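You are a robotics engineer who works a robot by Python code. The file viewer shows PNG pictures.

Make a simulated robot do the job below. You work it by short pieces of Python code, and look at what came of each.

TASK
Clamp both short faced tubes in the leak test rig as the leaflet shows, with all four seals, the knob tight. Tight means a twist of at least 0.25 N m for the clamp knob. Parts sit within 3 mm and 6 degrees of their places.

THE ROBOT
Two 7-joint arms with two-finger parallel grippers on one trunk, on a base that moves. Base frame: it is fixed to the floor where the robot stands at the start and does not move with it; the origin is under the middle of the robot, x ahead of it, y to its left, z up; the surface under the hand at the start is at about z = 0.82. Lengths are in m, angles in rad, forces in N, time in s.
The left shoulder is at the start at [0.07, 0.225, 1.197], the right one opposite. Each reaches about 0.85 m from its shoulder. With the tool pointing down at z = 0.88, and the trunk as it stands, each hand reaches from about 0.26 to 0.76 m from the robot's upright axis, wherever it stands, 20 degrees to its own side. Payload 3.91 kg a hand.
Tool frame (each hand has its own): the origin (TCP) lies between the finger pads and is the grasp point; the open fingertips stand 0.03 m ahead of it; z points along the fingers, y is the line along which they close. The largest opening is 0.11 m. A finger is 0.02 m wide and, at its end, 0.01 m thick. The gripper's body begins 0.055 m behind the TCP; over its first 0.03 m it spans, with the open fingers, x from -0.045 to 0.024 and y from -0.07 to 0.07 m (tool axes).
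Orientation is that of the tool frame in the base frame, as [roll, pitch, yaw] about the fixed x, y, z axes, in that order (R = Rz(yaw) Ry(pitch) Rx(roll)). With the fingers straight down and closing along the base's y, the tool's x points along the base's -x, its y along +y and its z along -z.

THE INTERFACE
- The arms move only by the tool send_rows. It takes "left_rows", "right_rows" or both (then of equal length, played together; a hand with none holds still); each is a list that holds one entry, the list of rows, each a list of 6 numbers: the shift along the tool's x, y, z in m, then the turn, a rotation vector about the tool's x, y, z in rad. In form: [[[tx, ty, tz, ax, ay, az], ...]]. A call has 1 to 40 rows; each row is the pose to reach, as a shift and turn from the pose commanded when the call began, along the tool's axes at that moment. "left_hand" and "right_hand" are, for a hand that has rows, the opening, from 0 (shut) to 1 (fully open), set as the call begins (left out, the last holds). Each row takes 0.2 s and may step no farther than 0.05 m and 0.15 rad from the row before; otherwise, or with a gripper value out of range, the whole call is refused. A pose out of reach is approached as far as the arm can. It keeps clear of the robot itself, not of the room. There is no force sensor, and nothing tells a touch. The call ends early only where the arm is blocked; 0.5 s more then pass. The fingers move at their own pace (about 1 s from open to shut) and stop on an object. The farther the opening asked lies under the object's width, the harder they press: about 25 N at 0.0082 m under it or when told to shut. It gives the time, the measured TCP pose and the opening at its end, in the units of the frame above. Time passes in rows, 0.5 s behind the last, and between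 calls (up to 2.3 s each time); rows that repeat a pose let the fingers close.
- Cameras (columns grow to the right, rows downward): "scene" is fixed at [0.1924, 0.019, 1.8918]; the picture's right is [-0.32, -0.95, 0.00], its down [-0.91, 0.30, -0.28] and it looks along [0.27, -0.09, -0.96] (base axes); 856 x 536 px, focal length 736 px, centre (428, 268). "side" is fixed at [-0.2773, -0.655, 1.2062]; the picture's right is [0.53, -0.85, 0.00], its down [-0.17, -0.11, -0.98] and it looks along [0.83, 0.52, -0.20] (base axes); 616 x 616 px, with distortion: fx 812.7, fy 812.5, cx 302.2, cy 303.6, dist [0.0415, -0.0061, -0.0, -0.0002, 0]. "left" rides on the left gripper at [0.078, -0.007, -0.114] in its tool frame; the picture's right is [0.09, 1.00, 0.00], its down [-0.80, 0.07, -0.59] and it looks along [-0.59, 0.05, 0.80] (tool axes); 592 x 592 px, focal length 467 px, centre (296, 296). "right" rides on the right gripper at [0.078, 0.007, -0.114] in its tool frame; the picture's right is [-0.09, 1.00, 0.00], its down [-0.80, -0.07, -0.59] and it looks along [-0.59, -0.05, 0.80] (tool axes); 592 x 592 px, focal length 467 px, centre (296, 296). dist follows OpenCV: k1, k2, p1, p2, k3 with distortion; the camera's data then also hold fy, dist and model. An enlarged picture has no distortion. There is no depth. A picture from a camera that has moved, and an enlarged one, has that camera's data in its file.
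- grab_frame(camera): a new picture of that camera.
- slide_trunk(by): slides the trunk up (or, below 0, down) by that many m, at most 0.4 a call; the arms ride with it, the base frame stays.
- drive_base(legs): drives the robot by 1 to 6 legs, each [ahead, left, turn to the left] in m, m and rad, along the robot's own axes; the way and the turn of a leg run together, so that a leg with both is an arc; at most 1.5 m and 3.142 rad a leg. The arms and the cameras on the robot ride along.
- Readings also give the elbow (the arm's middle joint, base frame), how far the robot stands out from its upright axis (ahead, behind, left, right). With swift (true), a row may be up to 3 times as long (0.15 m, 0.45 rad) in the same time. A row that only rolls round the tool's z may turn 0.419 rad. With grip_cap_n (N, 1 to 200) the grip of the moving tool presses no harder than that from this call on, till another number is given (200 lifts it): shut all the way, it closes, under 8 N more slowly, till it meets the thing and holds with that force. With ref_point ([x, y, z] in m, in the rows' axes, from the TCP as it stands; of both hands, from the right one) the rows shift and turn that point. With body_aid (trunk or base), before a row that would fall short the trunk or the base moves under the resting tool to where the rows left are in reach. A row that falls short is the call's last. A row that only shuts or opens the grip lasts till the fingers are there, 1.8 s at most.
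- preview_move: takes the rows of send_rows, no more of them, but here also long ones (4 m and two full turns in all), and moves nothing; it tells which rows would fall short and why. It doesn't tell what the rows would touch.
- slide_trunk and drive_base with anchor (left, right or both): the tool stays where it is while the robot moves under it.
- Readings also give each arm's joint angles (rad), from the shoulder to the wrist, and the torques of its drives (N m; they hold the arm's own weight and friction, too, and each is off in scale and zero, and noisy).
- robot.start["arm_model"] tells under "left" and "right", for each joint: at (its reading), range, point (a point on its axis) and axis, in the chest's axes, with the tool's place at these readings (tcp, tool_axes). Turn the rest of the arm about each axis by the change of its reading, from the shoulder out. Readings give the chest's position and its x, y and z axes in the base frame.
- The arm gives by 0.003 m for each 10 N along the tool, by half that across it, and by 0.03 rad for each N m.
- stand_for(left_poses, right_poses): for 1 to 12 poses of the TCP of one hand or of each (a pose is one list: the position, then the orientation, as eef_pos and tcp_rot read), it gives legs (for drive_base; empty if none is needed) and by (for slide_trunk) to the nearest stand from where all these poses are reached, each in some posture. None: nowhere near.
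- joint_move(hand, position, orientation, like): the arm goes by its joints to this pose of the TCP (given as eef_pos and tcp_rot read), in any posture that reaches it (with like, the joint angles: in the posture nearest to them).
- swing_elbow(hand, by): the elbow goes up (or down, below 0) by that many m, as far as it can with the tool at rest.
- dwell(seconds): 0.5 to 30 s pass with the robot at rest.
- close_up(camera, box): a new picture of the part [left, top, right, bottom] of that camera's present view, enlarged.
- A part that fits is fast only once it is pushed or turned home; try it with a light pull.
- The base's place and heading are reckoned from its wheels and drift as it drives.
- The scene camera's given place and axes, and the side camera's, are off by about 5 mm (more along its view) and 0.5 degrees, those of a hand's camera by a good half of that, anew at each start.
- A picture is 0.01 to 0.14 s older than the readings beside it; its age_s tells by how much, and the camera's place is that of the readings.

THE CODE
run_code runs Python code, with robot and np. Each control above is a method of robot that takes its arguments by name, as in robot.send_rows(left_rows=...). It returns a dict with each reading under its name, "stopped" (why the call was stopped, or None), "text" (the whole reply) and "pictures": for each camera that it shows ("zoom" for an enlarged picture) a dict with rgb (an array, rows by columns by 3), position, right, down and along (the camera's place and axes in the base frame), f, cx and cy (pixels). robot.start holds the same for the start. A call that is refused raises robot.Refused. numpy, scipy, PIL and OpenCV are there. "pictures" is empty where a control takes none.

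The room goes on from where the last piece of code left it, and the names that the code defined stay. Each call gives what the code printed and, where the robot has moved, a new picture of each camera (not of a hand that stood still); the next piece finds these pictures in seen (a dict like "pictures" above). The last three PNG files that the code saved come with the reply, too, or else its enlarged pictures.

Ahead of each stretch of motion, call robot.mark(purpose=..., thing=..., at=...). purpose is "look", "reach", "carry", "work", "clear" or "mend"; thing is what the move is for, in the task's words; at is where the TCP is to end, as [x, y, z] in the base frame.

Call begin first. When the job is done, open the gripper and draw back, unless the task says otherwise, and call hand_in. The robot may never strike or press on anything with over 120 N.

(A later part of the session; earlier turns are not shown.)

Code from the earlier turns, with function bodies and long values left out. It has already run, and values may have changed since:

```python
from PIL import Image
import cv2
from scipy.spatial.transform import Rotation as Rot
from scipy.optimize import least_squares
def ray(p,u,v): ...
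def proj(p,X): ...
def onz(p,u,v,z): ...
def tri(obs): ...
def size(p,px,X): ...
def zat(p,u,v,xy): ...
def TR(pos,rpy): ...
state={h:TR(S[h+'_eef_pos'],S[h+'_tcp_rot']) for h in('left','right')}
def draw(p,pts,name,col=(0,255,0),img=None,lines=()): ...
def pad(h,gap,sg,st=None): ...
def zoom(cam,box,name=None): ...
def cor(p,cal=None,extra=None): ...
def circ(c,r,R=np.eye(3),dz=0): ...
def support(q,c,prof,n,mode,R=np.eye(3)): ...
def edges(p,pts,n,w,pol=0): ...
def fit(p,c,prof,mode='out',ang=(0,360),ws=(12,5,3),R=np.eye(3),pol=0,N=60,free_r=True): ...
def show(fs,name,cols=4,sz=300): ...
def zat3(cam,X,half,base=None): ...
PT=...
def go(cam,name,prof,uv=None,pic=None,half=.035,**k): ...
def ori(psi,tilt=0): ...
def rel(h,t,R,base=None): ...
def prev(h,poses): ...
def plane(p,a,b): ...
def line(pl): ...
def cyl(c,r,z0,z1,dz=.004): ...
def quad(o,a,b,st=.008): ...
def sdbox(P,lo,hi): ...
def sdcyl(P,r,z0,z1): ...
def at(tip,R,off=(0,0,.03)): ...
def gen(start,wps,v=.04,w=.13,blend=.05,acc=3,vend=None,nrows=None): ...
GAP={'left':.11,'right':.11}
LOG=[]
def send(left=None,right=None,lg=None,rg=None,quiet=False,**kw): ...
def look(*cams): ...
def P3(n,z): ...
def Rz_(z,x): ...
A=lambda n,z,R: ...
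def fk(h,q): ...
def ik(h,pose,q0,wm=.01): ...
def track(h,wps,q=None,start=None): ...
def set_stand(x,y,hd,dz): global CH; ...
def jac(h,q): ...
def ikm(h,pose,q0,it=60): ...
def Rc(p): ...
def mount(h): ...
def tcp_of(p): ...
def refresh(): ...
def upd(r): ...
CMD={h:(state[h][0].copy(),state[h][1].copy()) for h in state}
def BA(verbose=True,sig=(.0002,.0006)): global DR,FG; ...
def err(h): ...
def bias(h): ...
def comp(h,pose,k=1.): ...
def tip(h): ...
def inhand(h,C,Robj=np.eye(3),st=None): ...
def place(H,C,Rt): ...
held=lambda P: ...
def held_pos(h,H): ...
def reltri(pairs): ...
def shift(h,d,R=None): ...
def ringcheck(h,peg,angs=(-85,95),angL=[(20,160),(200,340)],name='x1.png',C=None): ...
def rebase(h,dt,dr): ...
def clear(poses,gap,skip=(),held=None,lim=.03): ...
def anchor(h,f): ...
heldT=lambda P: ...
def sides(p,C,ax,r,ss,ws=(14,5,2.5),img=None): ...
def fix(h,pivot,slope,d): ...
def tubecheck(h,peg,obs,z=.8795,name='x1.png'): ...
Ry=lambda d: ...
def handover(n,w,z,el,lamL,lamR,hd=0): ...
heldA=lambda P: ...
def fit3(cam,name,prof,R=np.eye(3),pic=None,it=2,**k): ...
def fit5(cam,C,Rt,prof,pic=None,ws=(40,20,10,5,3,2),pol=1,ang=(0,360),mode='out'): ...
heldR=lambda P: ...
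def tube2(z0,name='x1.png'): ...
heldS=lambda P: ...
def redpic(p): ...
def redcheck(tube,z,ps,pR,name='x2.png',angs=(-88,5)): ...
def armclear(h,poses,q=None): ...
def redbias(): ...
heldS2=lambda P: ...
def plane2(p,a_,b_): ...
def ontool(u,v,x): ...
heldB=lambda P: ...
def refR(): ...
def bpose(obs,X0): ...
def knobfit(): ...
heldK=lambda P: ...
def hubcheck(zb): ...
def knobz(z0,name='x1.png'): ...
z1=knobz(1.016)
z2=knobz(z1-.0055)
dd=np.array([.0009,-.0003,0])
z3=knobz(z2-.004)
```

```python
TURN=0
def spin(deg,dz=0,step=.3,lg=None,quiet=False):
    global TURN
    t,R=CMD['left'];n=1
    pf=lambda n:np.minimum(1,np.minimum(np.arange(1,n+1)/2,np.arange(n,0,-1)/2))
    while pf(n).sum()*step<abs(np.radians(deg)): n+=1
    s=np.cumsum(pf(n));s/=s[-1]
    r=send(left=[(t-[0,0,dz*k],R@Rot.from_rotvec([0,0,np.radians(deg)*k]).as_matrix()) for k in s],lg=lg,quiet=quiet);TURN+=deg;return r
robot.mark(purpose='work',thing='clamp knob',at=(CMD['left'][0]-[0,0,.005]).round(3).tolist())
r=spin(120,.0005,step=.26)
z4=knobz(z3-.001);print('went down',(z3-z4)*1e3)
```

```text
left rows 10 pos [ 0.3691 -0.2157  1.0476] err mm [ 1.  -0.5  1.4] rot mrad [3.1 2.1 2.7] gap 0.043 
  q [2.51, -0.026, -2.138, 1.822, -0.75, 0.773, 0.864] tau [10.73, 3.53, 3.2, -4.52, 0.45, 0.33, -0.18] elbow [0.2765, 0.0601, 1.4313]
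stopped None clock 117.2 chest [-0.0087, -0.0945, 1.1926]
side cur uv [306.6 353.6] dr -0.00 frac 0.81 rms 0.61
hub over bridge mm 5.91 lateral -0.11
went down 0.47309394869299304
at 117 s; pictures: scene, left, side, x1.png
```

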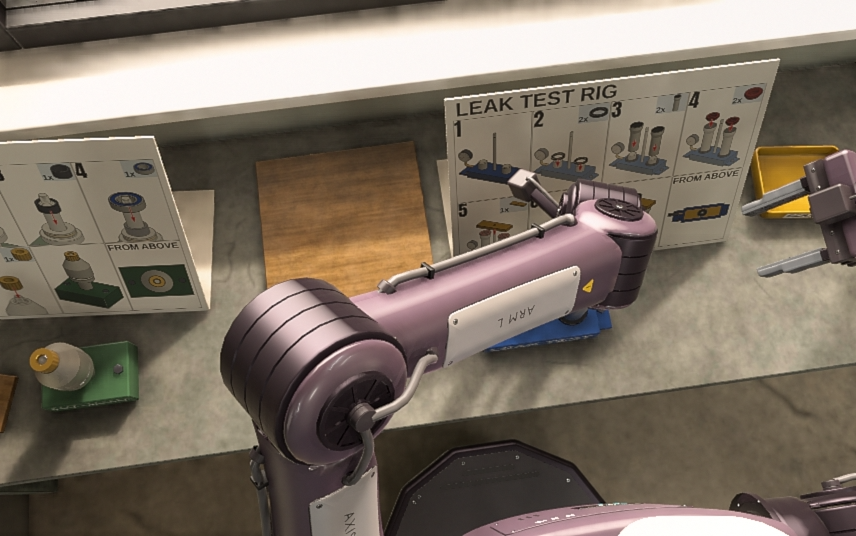

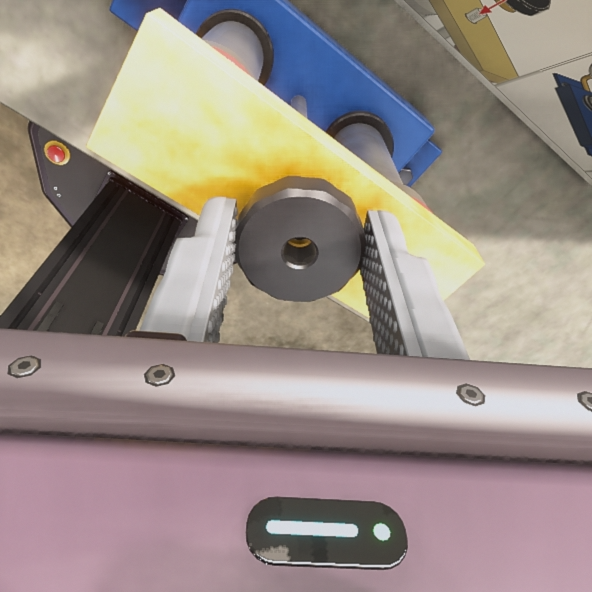

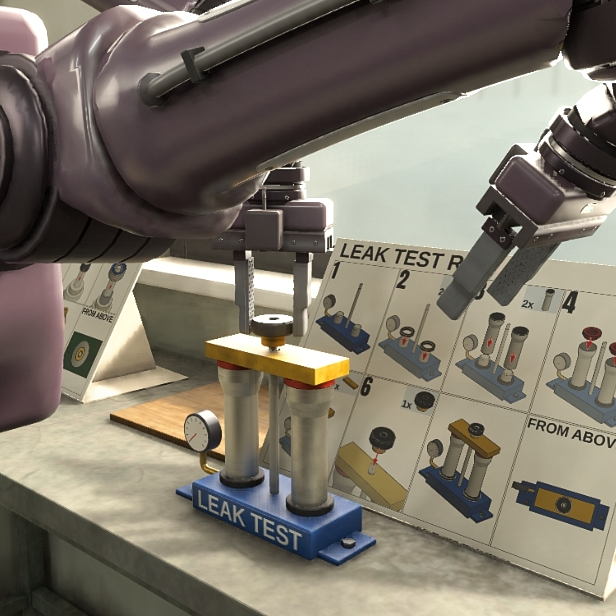

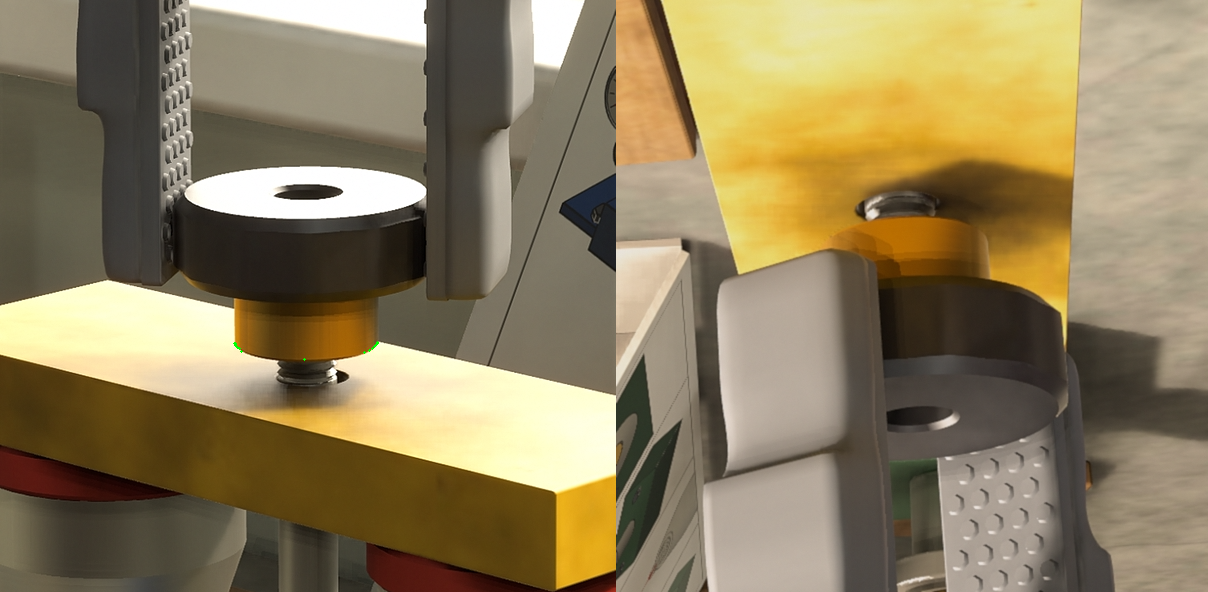

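```python
def spinrows(deg,dz,step):
    n=1;pf=lambda n:np.minimum(1,np.minimum(np.arange(1,n+1)/2,np.arange(n,0,-1)/2))
    while pf(n).sum()*step<abs(np.radians(deg)): n+=1
    s=np.cumsum(pf(n));s/=s[-1]
    return [[0.,0.,float(dz*k),0.,0.,float(np.radians(deg)*k)] for k in s]
for deg in(200,210,220):
    print(deg,robot.preview_move(left_rows=[spinrows(deg,.0009,.35)])['text'])
def edgez():
    look('side');p=zat3('side',P3('rod',1.015),.035);q=cor(p)
    out=[]
    f=go('side','ktopc','khole',pic=p,ws=(10,4,2),pol=1);X=zat(q,*f['uv'],PT['rod'][:2]);PT['ktopc']=P3('rod',X[2]);print('knob top z',round(X[2],5),'lateral',round((X-PT['rod'])@[.56,-.83,0]*1e3,2));return X[2]
PT['ktopc']=P3('rod',1.0335);zt=edgez()
```

```text
200 every row is in reach
210 every row is in reach
220 every row is in reach
side ktopc uv [310.2 203.9] dr -0.73 frac 0.67 rms 0.46
knob top z 1.0327 lateral 0.61
at 117 s; pictures: scene, side, 494_zoom.png
```

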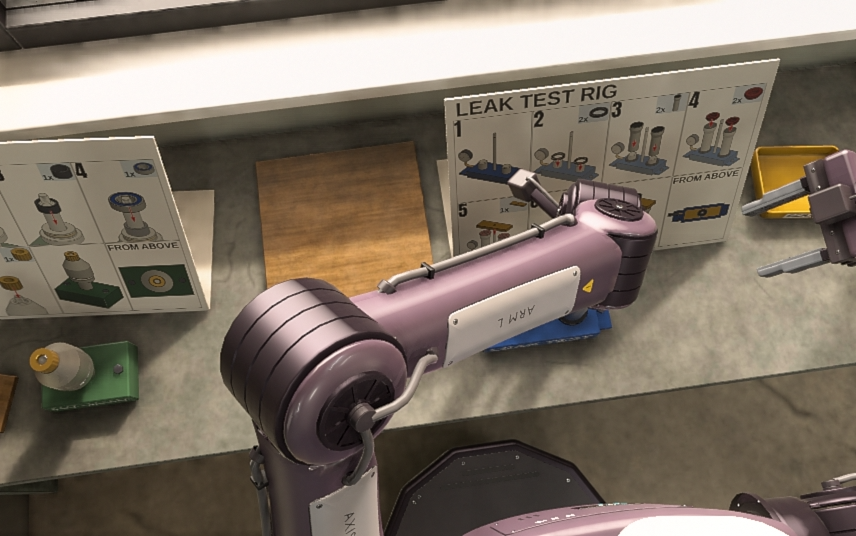

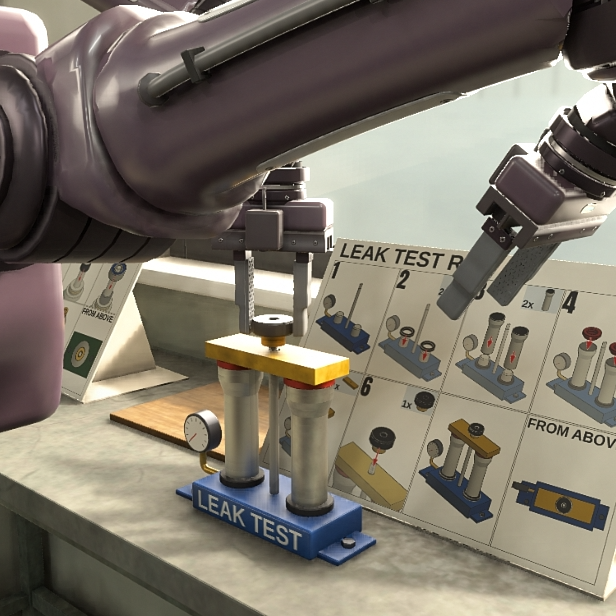

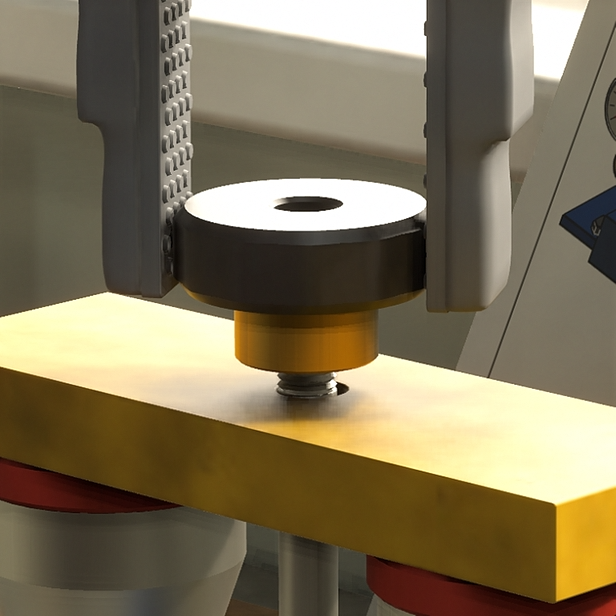

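```python
def spin(deg,dz=0,step=.35,lg=None,quiet=False,**kw):
    global TURN
    rows=spinrows(deg,dz,step);t,R=CMD['left'];a=dict(kw)
    if lg is not None: a['left_hand']=lg/.11
    r=robot.send_rows(left_rows=[rows],**a);upd(r)
    CMD['left']=(t+R@[0,0,dz],R@Rot.from_rotvec([0,0,np.radians(deg)]).as_matrix());TURN+=deg
    ts,Rs=state['left']
    print('rows',len(rows),'err mm',((ts-CMD['left'][0])*1e3).round(1),'rot mrad',(Rot.from_matrix(Rs@CMD['left'][1].T).as_rotvec()*1e3).round(1),'gap',GAP['left'],'q',r['left_joint angles'],'tau',r['left_joint torques'],'stopped',r['stopped'],'t',r['clock'])
    if r['stopped']: print(r['text'])
    return r
r=spin(210,.0009)
z5=knobz(z4-.001);print('went down',(z4-z5)*1e3)
```

```text
rows 12 err mm [ 0.  -0.   2.5] rot mrad [-1.4 -0.3  5. ] gap 0.043 q [2.635, -0.098, -2.267, 1.85, -0.482, 0.819, -2.667] tau [10.08, 4.96, 1.82, -5.79, 0.31, -0.2, -0.14] stopped None t 119.9
side cur uv [306.6 358.8] dr -0.00 frac 0.81 rms 0.68
hub over bridge mm 5.02 lateral -0.12
went down 0.882971798440435
at 120 s; pictures: scene, left, side, x1.png
```

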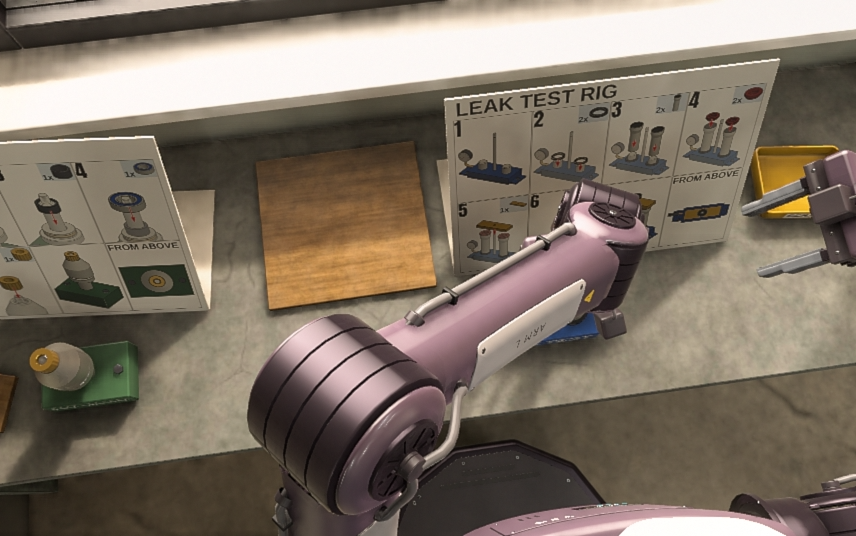

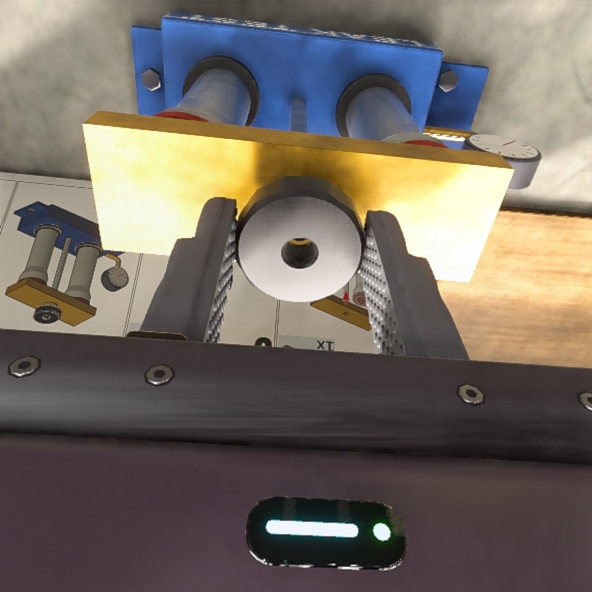

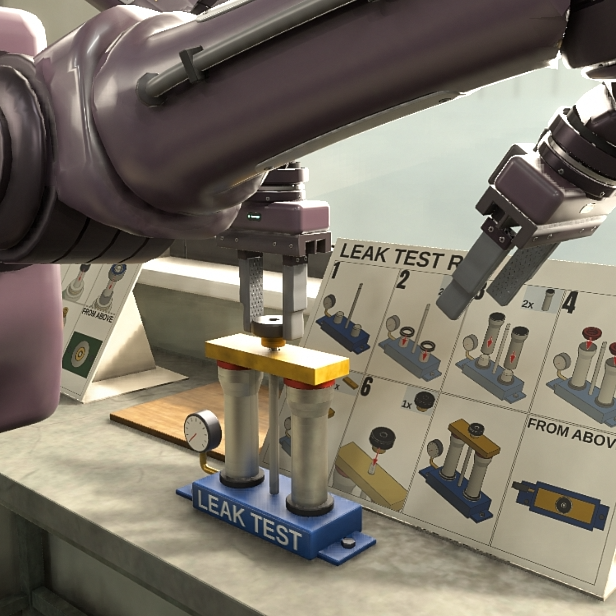

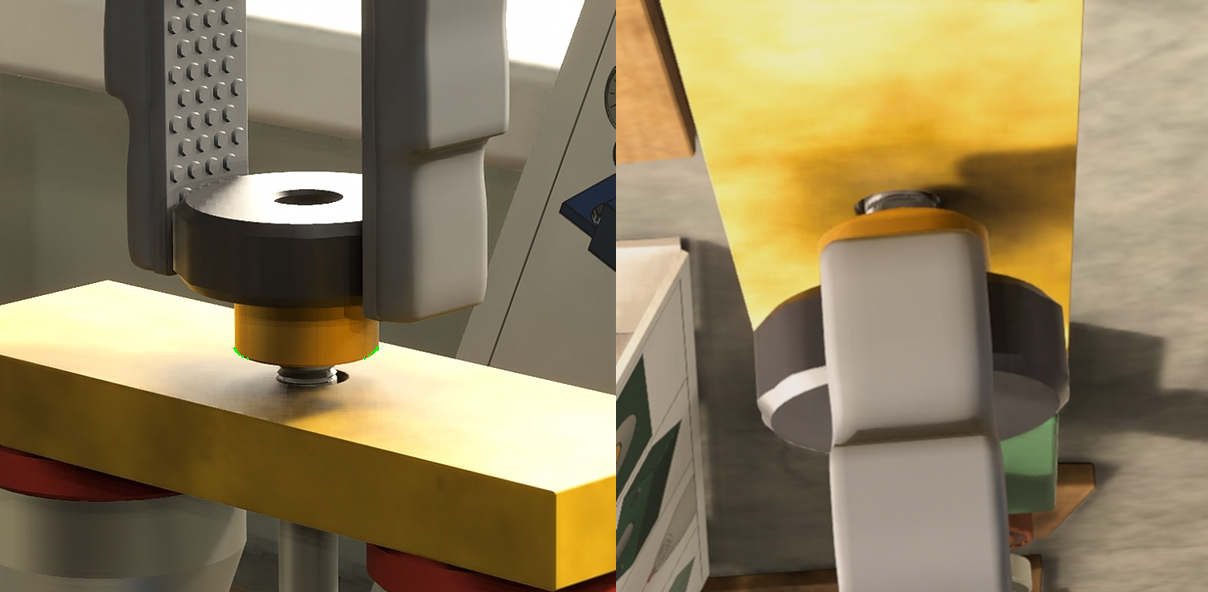

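```python
rows=spinrows(-330,0,.4);back=rows[-1][5]
rows2=[[0,0,x[2],0,0,back+x[5]] for x in spinrows(330,.0014,.38)]
t_=robot.preview_move(left_rows=[rows+rows2])['text'];print(len(rows),len(rows2),t_)
ARC=330 if 'every row' in t_ else 300
def regrip(arc,lift=0):
    global TURN
    r=send(left=[shift('left',[0,0,lift])]*(3 if lift else 1),lg=.055,quiet=True)
    if GAP['left']<.05: r=send(left=[CMD['left']],quiet=True)
    assert GAP['left']>.05,GAP
    r=spin(-arc,0,step=.4);TURN+=arc
    assert not r['stopped'] and Rot.from_matrix(state['left'][1]@CMD['left'][1].T).magnitude()<.03
    r=send(left=[CMD['left']],lg=0,quiet=True);print('gap',GAP['left'],'tau7',r['left_joint torques'][6]);assert GAP['left']<.046
regrip(ARC,.0016)
r=spin(ARC,.0015*ARC/360+.0003,step=.38)
z6=knobz(z5-.0013);print('went down',(z5-z6)*1e3,'turned',TURN)
```

```text
16 17 every row is in reach
rows 16 err mm [-0.9 -1.1 -1.5] rot mrad [ 2.1 -2.9  2.7] gap 0.055 q [2.19, 0.077, -1.82, 1.751, -1.26, 0.567, 2.74] tau [14.23, 4.26, 6.22, -4.78, 0.11, 0.03, -0.08] stopped None t 124.6
gap 0.0431 tau7 -0.1
rows 17 err mm [-0.4 -0.5 -0.2] rot mrad [ 2.8 -2.2 -4.9] gap 0.0431 q [2.649, -0.112, -2.283, 1.859, -0.449, 0.817, -2.655] tau [11.77, 5.84, 1.78, -6.12, 0.04, 0.7, -0.16] stopped None t 129.5
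side cur uv [306.6 366.7] dr -0.00 frac 0.77 rms 0.55
hub over bridge mm 3.68 lateral -0.11
went down 1.3452749312519163 turned 660
at 130 s; pictures: scene, side, x1.png
```

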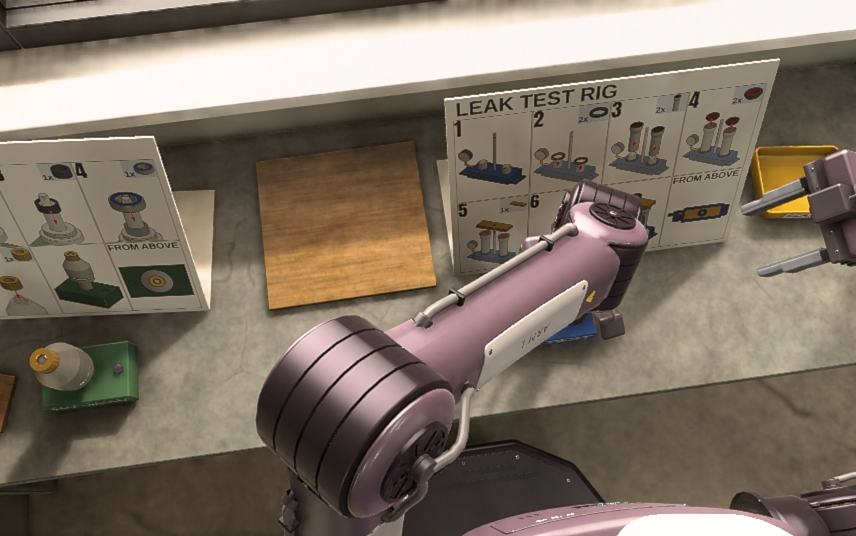

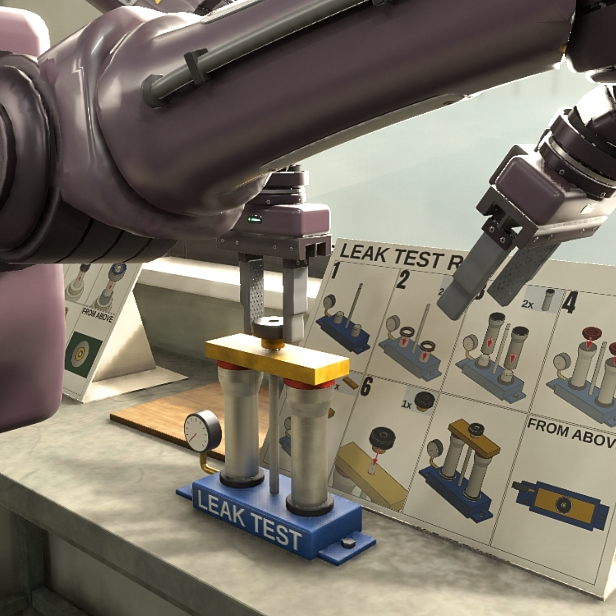

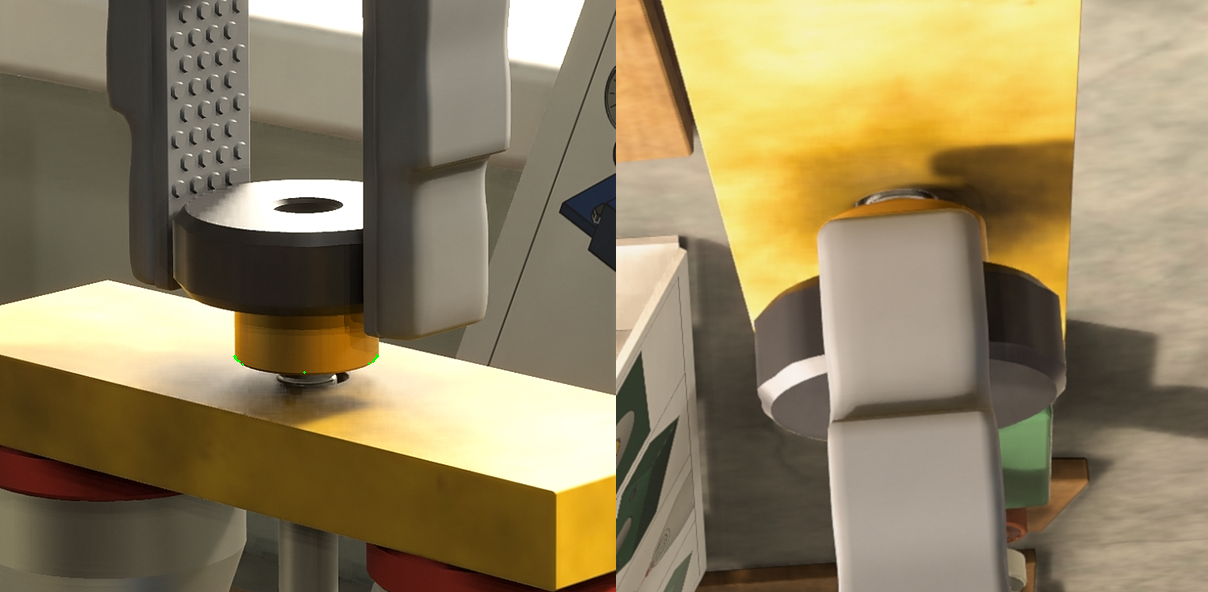

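```python
zz=z6
for i in range(2):
    regrip(ARC)
    r=spin(ARC,.00137,step=.38)
    zn=knobz(zz-.00135);print('went down',(zz-zn)*1e3,'turned',TURN);dd_=zz-zn;zz=zn
    if dd_<.001 or r['left_joint torques'][6]<-.35 or zz-1.0014<.0019: break
```

```text
rows 16 err mm [-1.3 -0.6 -0.3] rot mrad [ 4.   2.9 -0.7] gap 0.0551 q [2.211, 0.073, -1.843, 1.754, -1.23, 0.588, 2.744] tau [13.19, 3.76, 5.81, -5.4, 0.05, 0.09, -0.14] stopped None t 134.0
gap 0.0432 tau7 -0.08
rows 17 err mm [-1.8 -1.  -0. ] rot mrad [ 0.9  3.5 -3.7] gap 0.0432 q [2.641, -0.11, -2.281, 1.854, -0.454, 0.819, -2.658] tau [11.16, 5.84, 1.28, -6.78, -0.05, -0.09, -0.13] stopped None t 139.0
side cur uv [306.8 374.7] dr -0.00 frac 0.77 rms 0.51
hub over bridge mm 2.31 lateral -0.1
went down 1.3699309790273784 turned 990
rows 16 err mm [ 0.  -0.8 -0.2] rot mrad [4.5 2.3 2.5] gap 0.0549 q [2.196, 0.075, -1.836, 1.752, -1.243, 0.574, 2.744] tau [13.61, 3.7, 5.98, -5.17, -0.01, 0.13, -0.14] stopped None t 143.7
gap 0.0432 tau7 0.01
rows 17 err mm [-1.2 -0.3 -1.1] rot mrad [ 1.1  1.1 -4.3] gap 0.0432 q [2.656, -0.122, -2.299, 1.861, -0.417, 0.815, -2.639] tau [10.78, 5.17, 2.06, -5.48, 0.21, 0.54, -0.09] stopped None t 148.7
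side cur uv [306.8 382.7] dr -0.00 frac 0.96 rms 0.45
hub over bridge mm 0.94 lateral -0.09
went down 1.366489474135868 turned 1320
at 149 s; pictures: scene, side, x1.png
```

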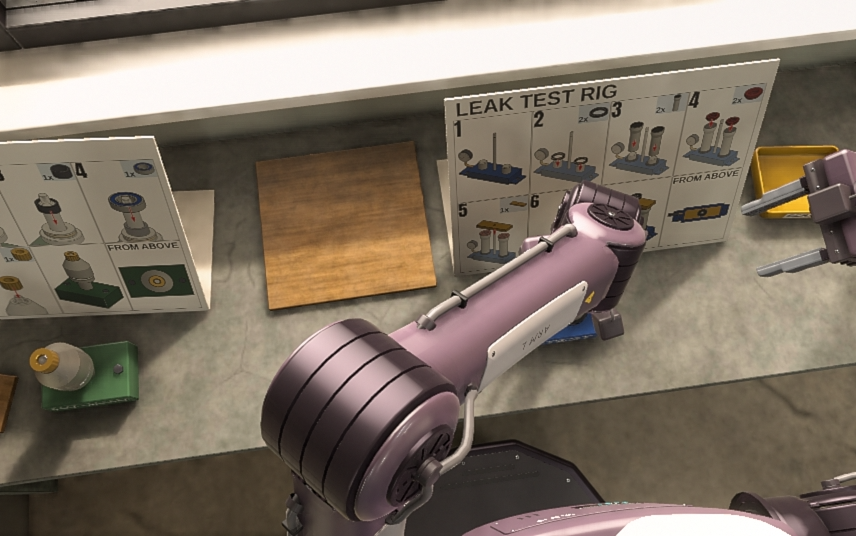

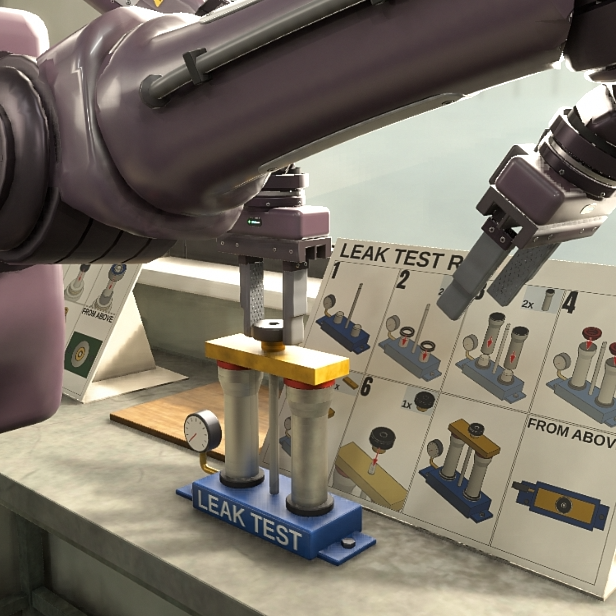

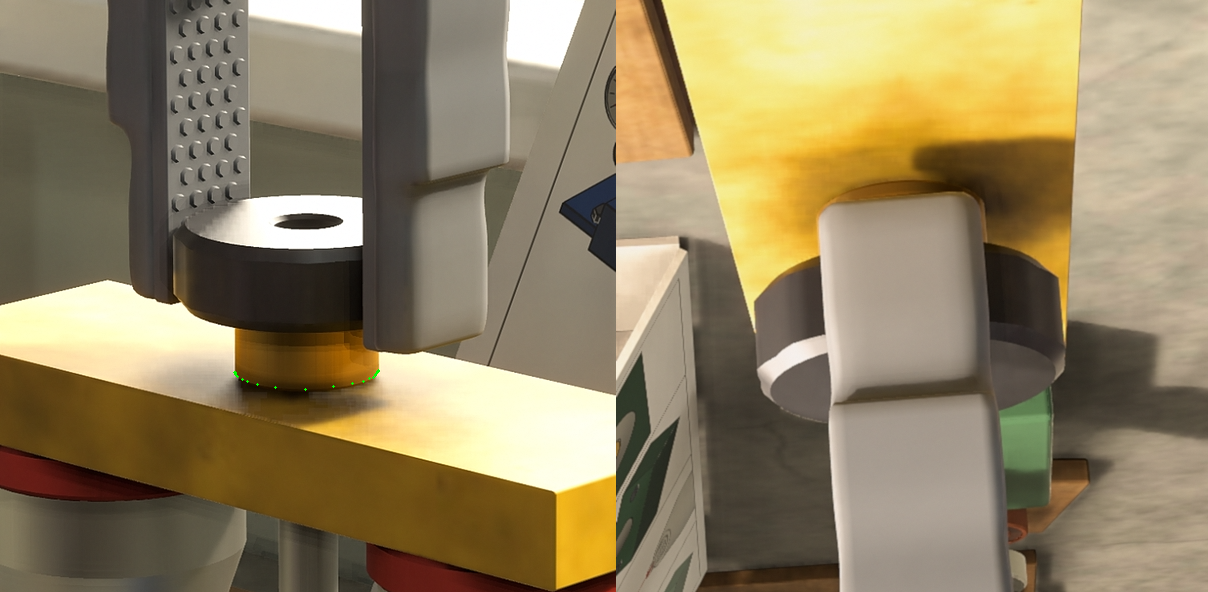

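```python
r=send(left=[CMD['left']],lg=.055,quiet=True);assert GAP['left']>.05
r=spin(-ARC,0,step=.4);TURN+=ARC
r=send(left=[CMD['left']],lg=0,quiet=True,grip_cap_n=17);print('gap',GAP['left'],'tau7',r['left_joint torques'][6]);assert GAP['left']<.046
done=0
for deg in(130,45,40,30,30,30):
    r=spin(deg,.0015*deg/360,step=.33 if deg>100 else .2);done+=deg
    zn=knobz(zz-.0015*deg/360);print('   stroke',done,'went down',round((zz-zn)*1e3,2),'expected',round(1.5*deg/360,2));zz=zn
    if r['left_joint torques'][6]<-.3 or r['stopped']: break
```

```text
rows 16 err mm [-1.7  0.  -1.1] rot mrad [1.2 1.4 6.8] gap 0.0551 q [2.173, 0.082, -1.817, 1.754, -1.264, 0.553, 2.742] tau [13.53, 3.88, 6.36, -4.46, 0.08, 0.03, -0.17] stopped None t 153.1
gap 0.0429 tau7 -0.16
rows 8 err mm [ 0.  -0.6 -0.7] rot mrad [-0.8  2.   1.1] gap 0.0429 q [2.449, -0.002, -2.093, 1.82, -0.833, 0.726, 0.651] tau [12.94, 4.71, 3.99, -5.33, 0.1, 0.71, -0.28] stopped None t 156.3
side cur uv [306.9 385.7] dr -0.00 frac 0.88 rms 0.45
hub over bridge mm 0.42 lateral -0.08
   stroke 130 went down 0.52 expected 0.54
rows 5 err mm [-1.1 -0.6 -1.4] rot mrad [4.4 1.5 9.1] gap 0.0433 q [2.548, -0.058, -2.192, 1.84, -0.644, 0.778, -0.033] tau [11.97, 6.89, 3.08, -7.02, 0.2, -0.35, -0.33] stopped None t 157.8
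side cur uv [306.9 386.5] dr -0.00 frac 0.88 rms 0.69
hub over bridge mm 0.3 lateral -0.09
   stroke 175 went down 0.12 expected 0.19
at 158 s; pictures: scene, left, side, x1.png
```

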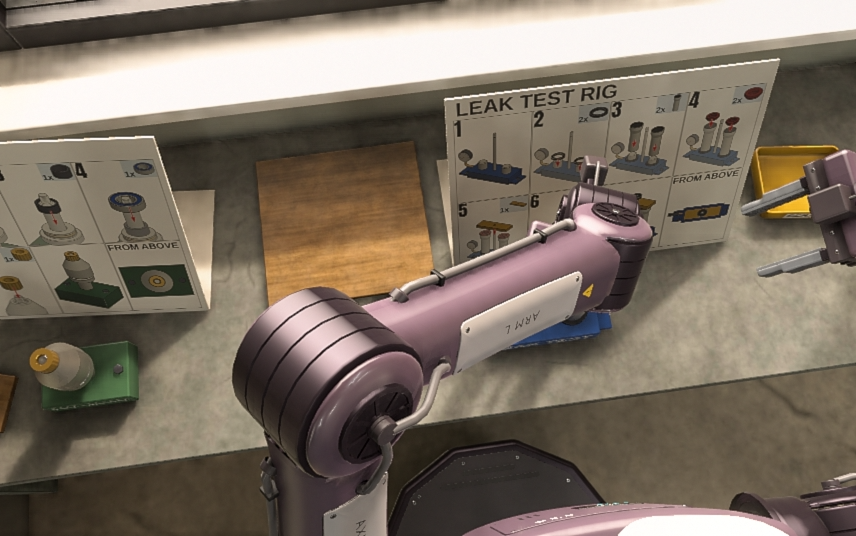

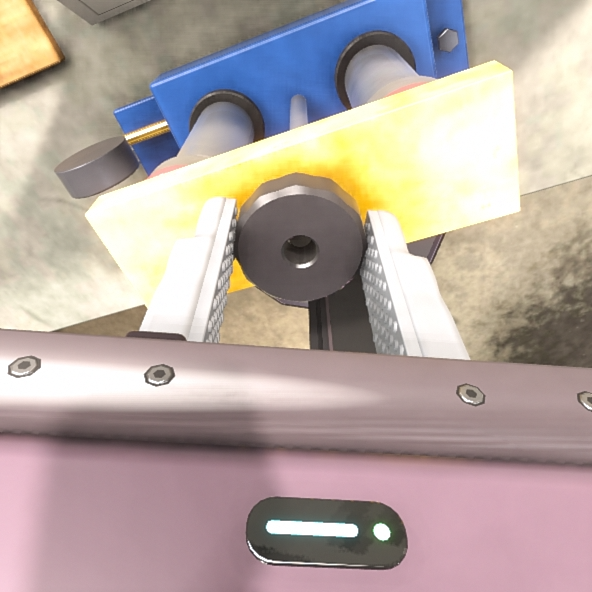

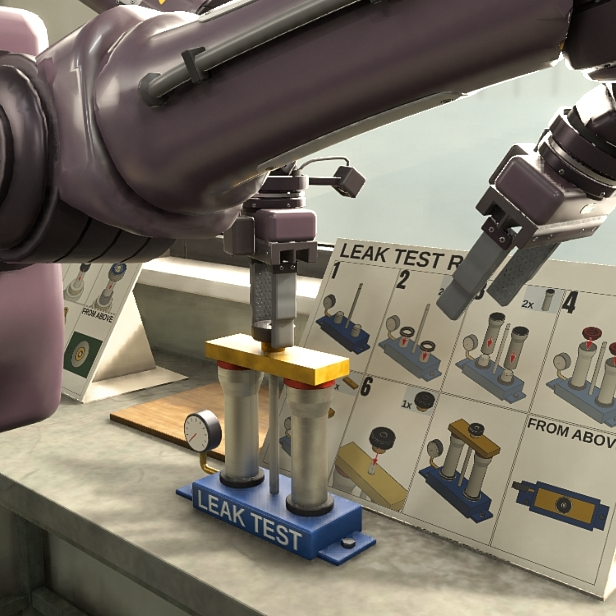

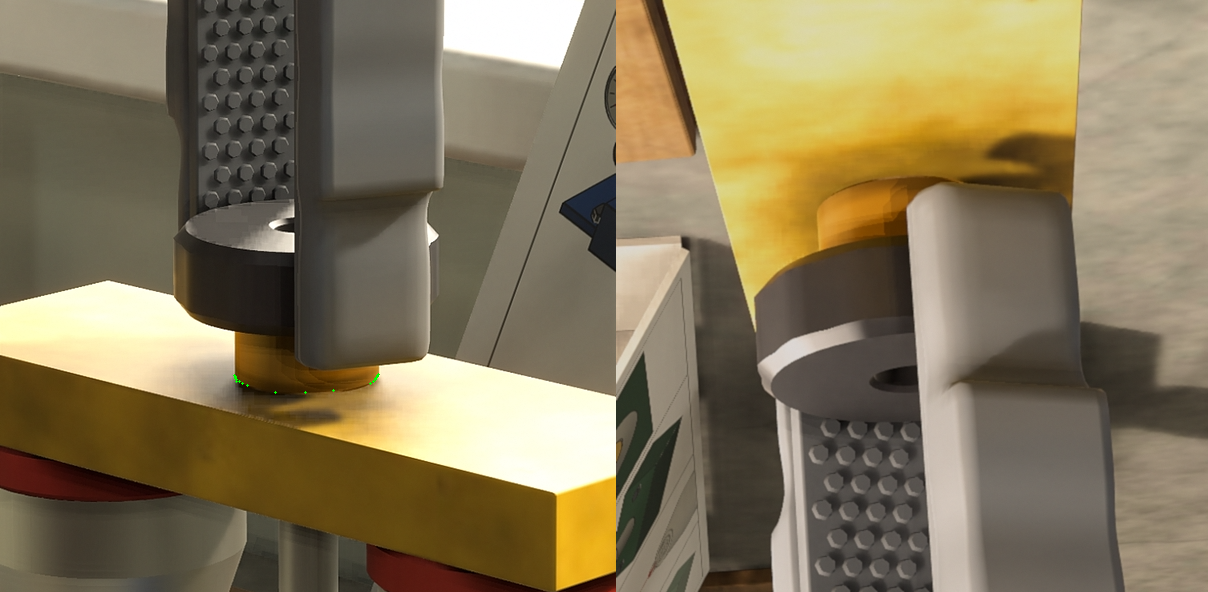

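```python
def phase(name=None):
    refresh();t,R=state['left'];C=P3('rod',zz+.026)
    p=zat3('left',C,.028);q=cor(p);PT['cur']=C
    f=go('left','cur',[(.0213,-.002),(.0213,-.012)],pic=p,ws=(30,12,6),ang=[(30,150),(210,330)],free_r=False)
    Cc=f['C']
    psi=np.degrees(np.arctan2(R[1,0],R[0,0]));an=np.radians(psi+180+np.arange(-62,62,1.));Cz=Cc-[0,0,.002]
    pts=proj(q,Cz+.0215*np.stack([np.cos(an),np.sin(an),0*an],1))-.5;c_=proj(q,Cz)-.5
    n=(pts-c_)/np.linalg.norm(pts-c_,axis=1)[:,None];e,ok=edges(p,pts,n,12)
    rad=np.array([np.linalg.norm((onz(q,*(x+.5),Cz[2])-Cz)[:2]) for x in e])
    A_=np.stack([np.ones(len(an)),np.cos(an),np.sin(an),np.cos(12*an),np.sin(12*an)],1)[ok]
    s=least_squares(lambda s:(A_@s-rad[ok])*1e3,np.linalg.lstsq(A_,rad[ok],rcond=None)[0],loss='cauchy',f_scale=.15,x_scale=1e-3).x
    v=(np.degrees(np.arctan2(s[4],s[3]))/12)%30;print('amp',round(np.hypot(s[3],s[4])*1e3,2),'vertex world',round(v,1),'slip in hand (ccw)',round((v-psi-15+15)%30-15,1),'psi',round(psi,1))
    im=p['rgb'].copy()
    for x in e[ok]: cv2.circle(im,(int(round(x[0])),int(round(x[1]))),1,(0,255,0),-1)
    if name: Image.fromarray(im).save(name)
    return v
phase('x1.png')
print([round(l['left_joint torques'][6],2) for l in LOG[-45:]])
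```

```text
left cur uv [302.  287.8] dr 0.00 frac 0.42 rms 0.67
amp 0.23 vertex world 4.8 slip in hand (ccw) -5.7 psi -34.5
[-0.12, -0.12, -0.09, -0.04, -0.05, -0.05, -0.06, -0.12, -0.1, -0.15, -0.03, -0.08, -0.05, -0.03, -0.09, -0.15, -0.11, -0.03, -0.1, -0.05, -0.14, -0.09, -0.1, -0.06, -0.08, -0.1, -0.18, -0.14, -0.05, -0.08, -0.1, -0.16, -0.05, -0.14, -0.08, -0.13, -0.11, -0.14, 0.01, -0.09, -0.1, -0.17, -0.16, -0.28, -0.33]
at 158 s; pictures: x1.png
```

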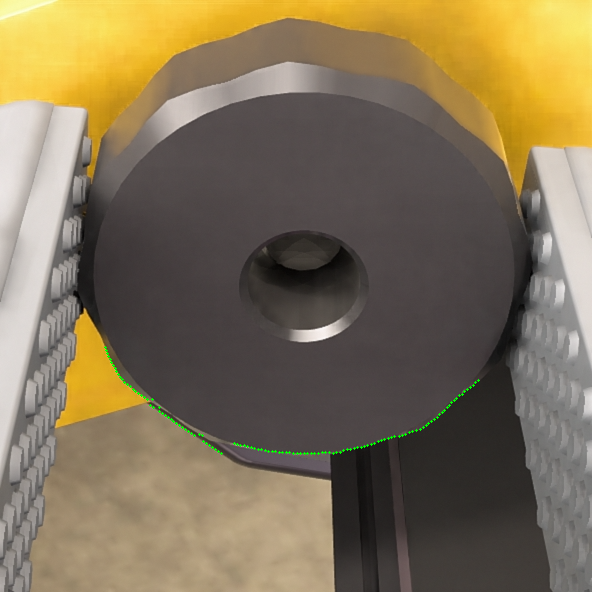

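```python
def kview():
    refresh();return zat3('left',P3('rod',zz+.026),.028)['rgb']
ims=[kview()]
r=send(left=[CMD['left']],lg=0,quiet=True,grip_cap_n=200);print('gap',GAP['left'],'tau7',r['left_joint torques'][6])
for i in range(2):
    r=spin(12,0,step=.08);ims.append(kview())
    if r['left_joint torques'][6]<-.6: break
Image.fromarray(np.hstack(ims)).save('x1.png')
```

```text
gap 0.043 tau7 -0.34
rows 4 err mm [-0.4 -0.5 -0.5] rot mrad [ 2.   2.1 14.3] gap 0.0431 q [2.571, -0.068, -2.217, 1.847, -0.597, 0.785, -0.216] tau [12.67, 6.81, 2.92, -6.71, 0.24, -0.03, -0.39] stopped None t 159.5
rows 4 err mm [-0.8 -1.1 -0.9] rot mrad [-0.3  1.4 11.8] gap 0.0421 q [2.578, -0.07, -2.222, 1.847, -0.583, 0.789, -0.422] tau [11.62, 5.11, 2.5, -6.58, 0.26, -0.09, -0.55] stopped None t 160.8
at 161 s; pictures: scene, left, side, x1.png
```

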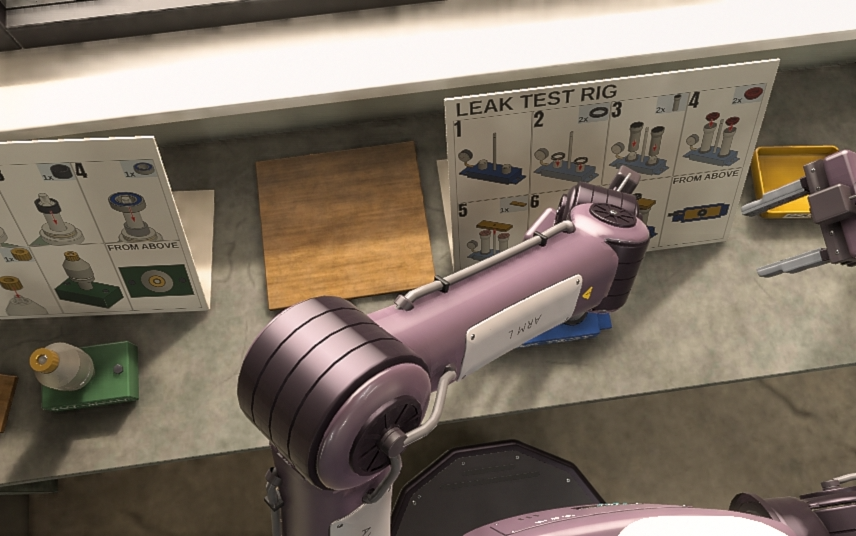

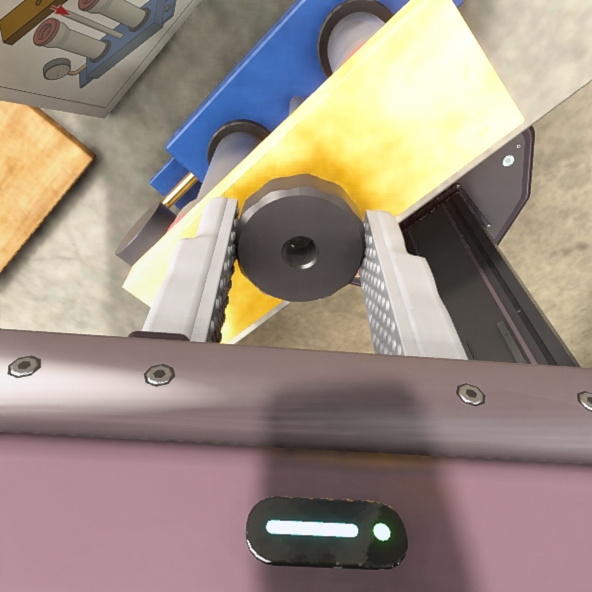

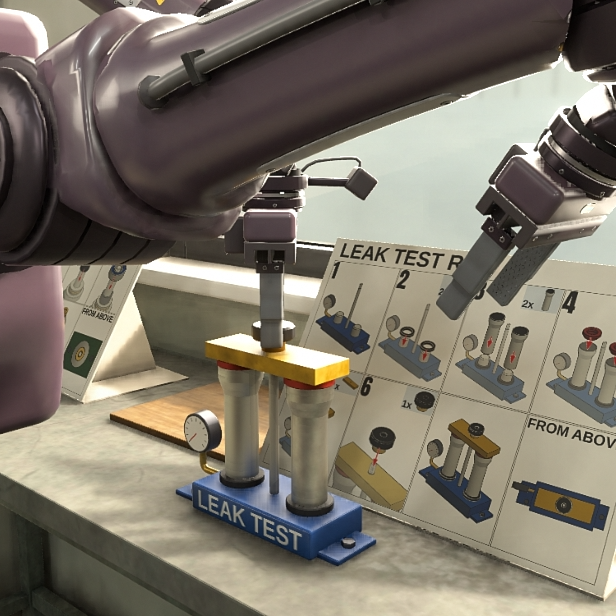

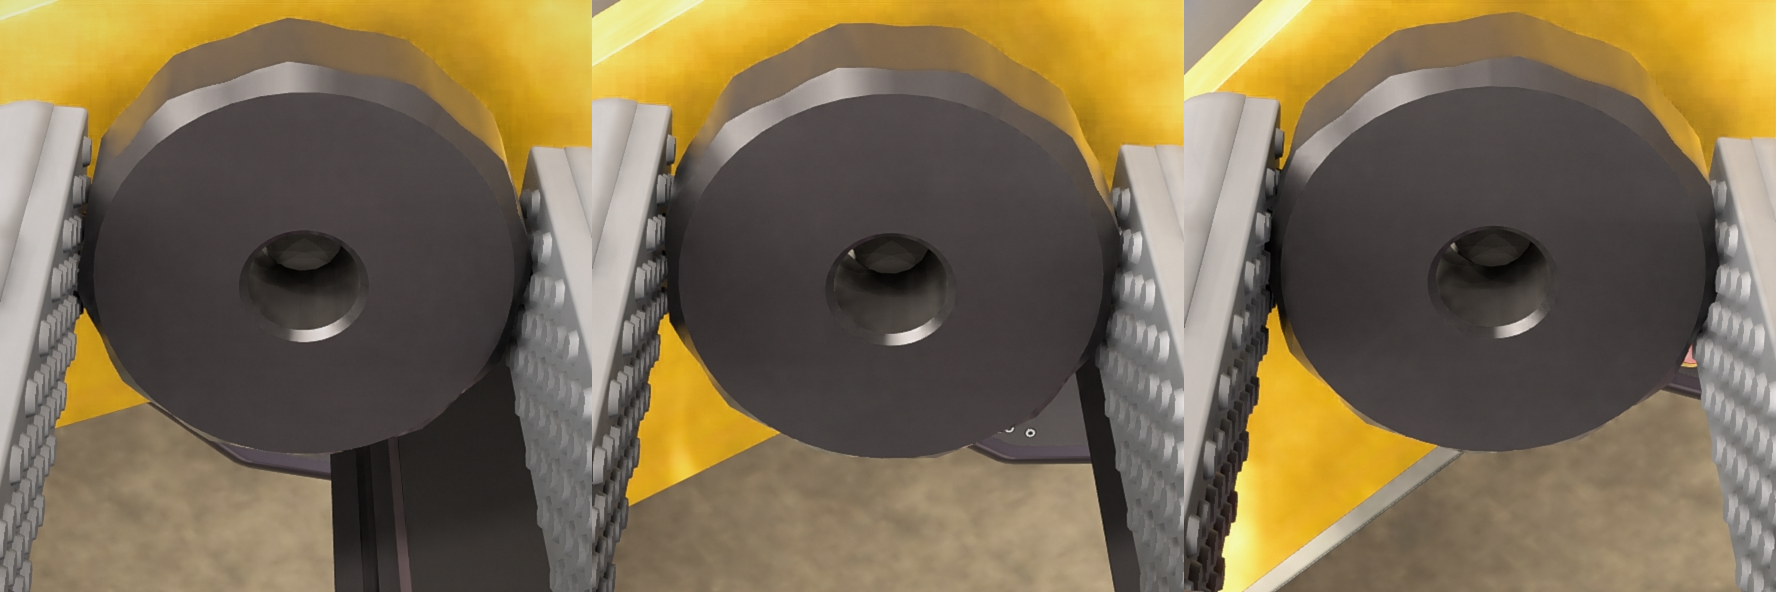

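```python
r=spin(12,0,step=.08);ims.append(kview())
Image.fromarray(np.hstack(ims[-2:])).save('x2.png')
zn=knobz(zz)
```

```text
rows 4 err mm [-0.3 -0.3 -1.2] rot mrad [ 4.3  3.9 22.2] gap 0.0421 q [2.602, -0.086, -2.244, 1.85, -0.536, 0.801, -0.599] tau [12.14, 5.42, 3.24, -6.27, 0.47, 0.16, -0.63] stopped None t 162.3
side cur uv [307.1 386.8] dr -0.00 frac 0.81 rms 0.55
hub over bridge mm 0.24 lateral -0.05
at 162 s; pictures: scene, left, side, x2.png, x1.png
```

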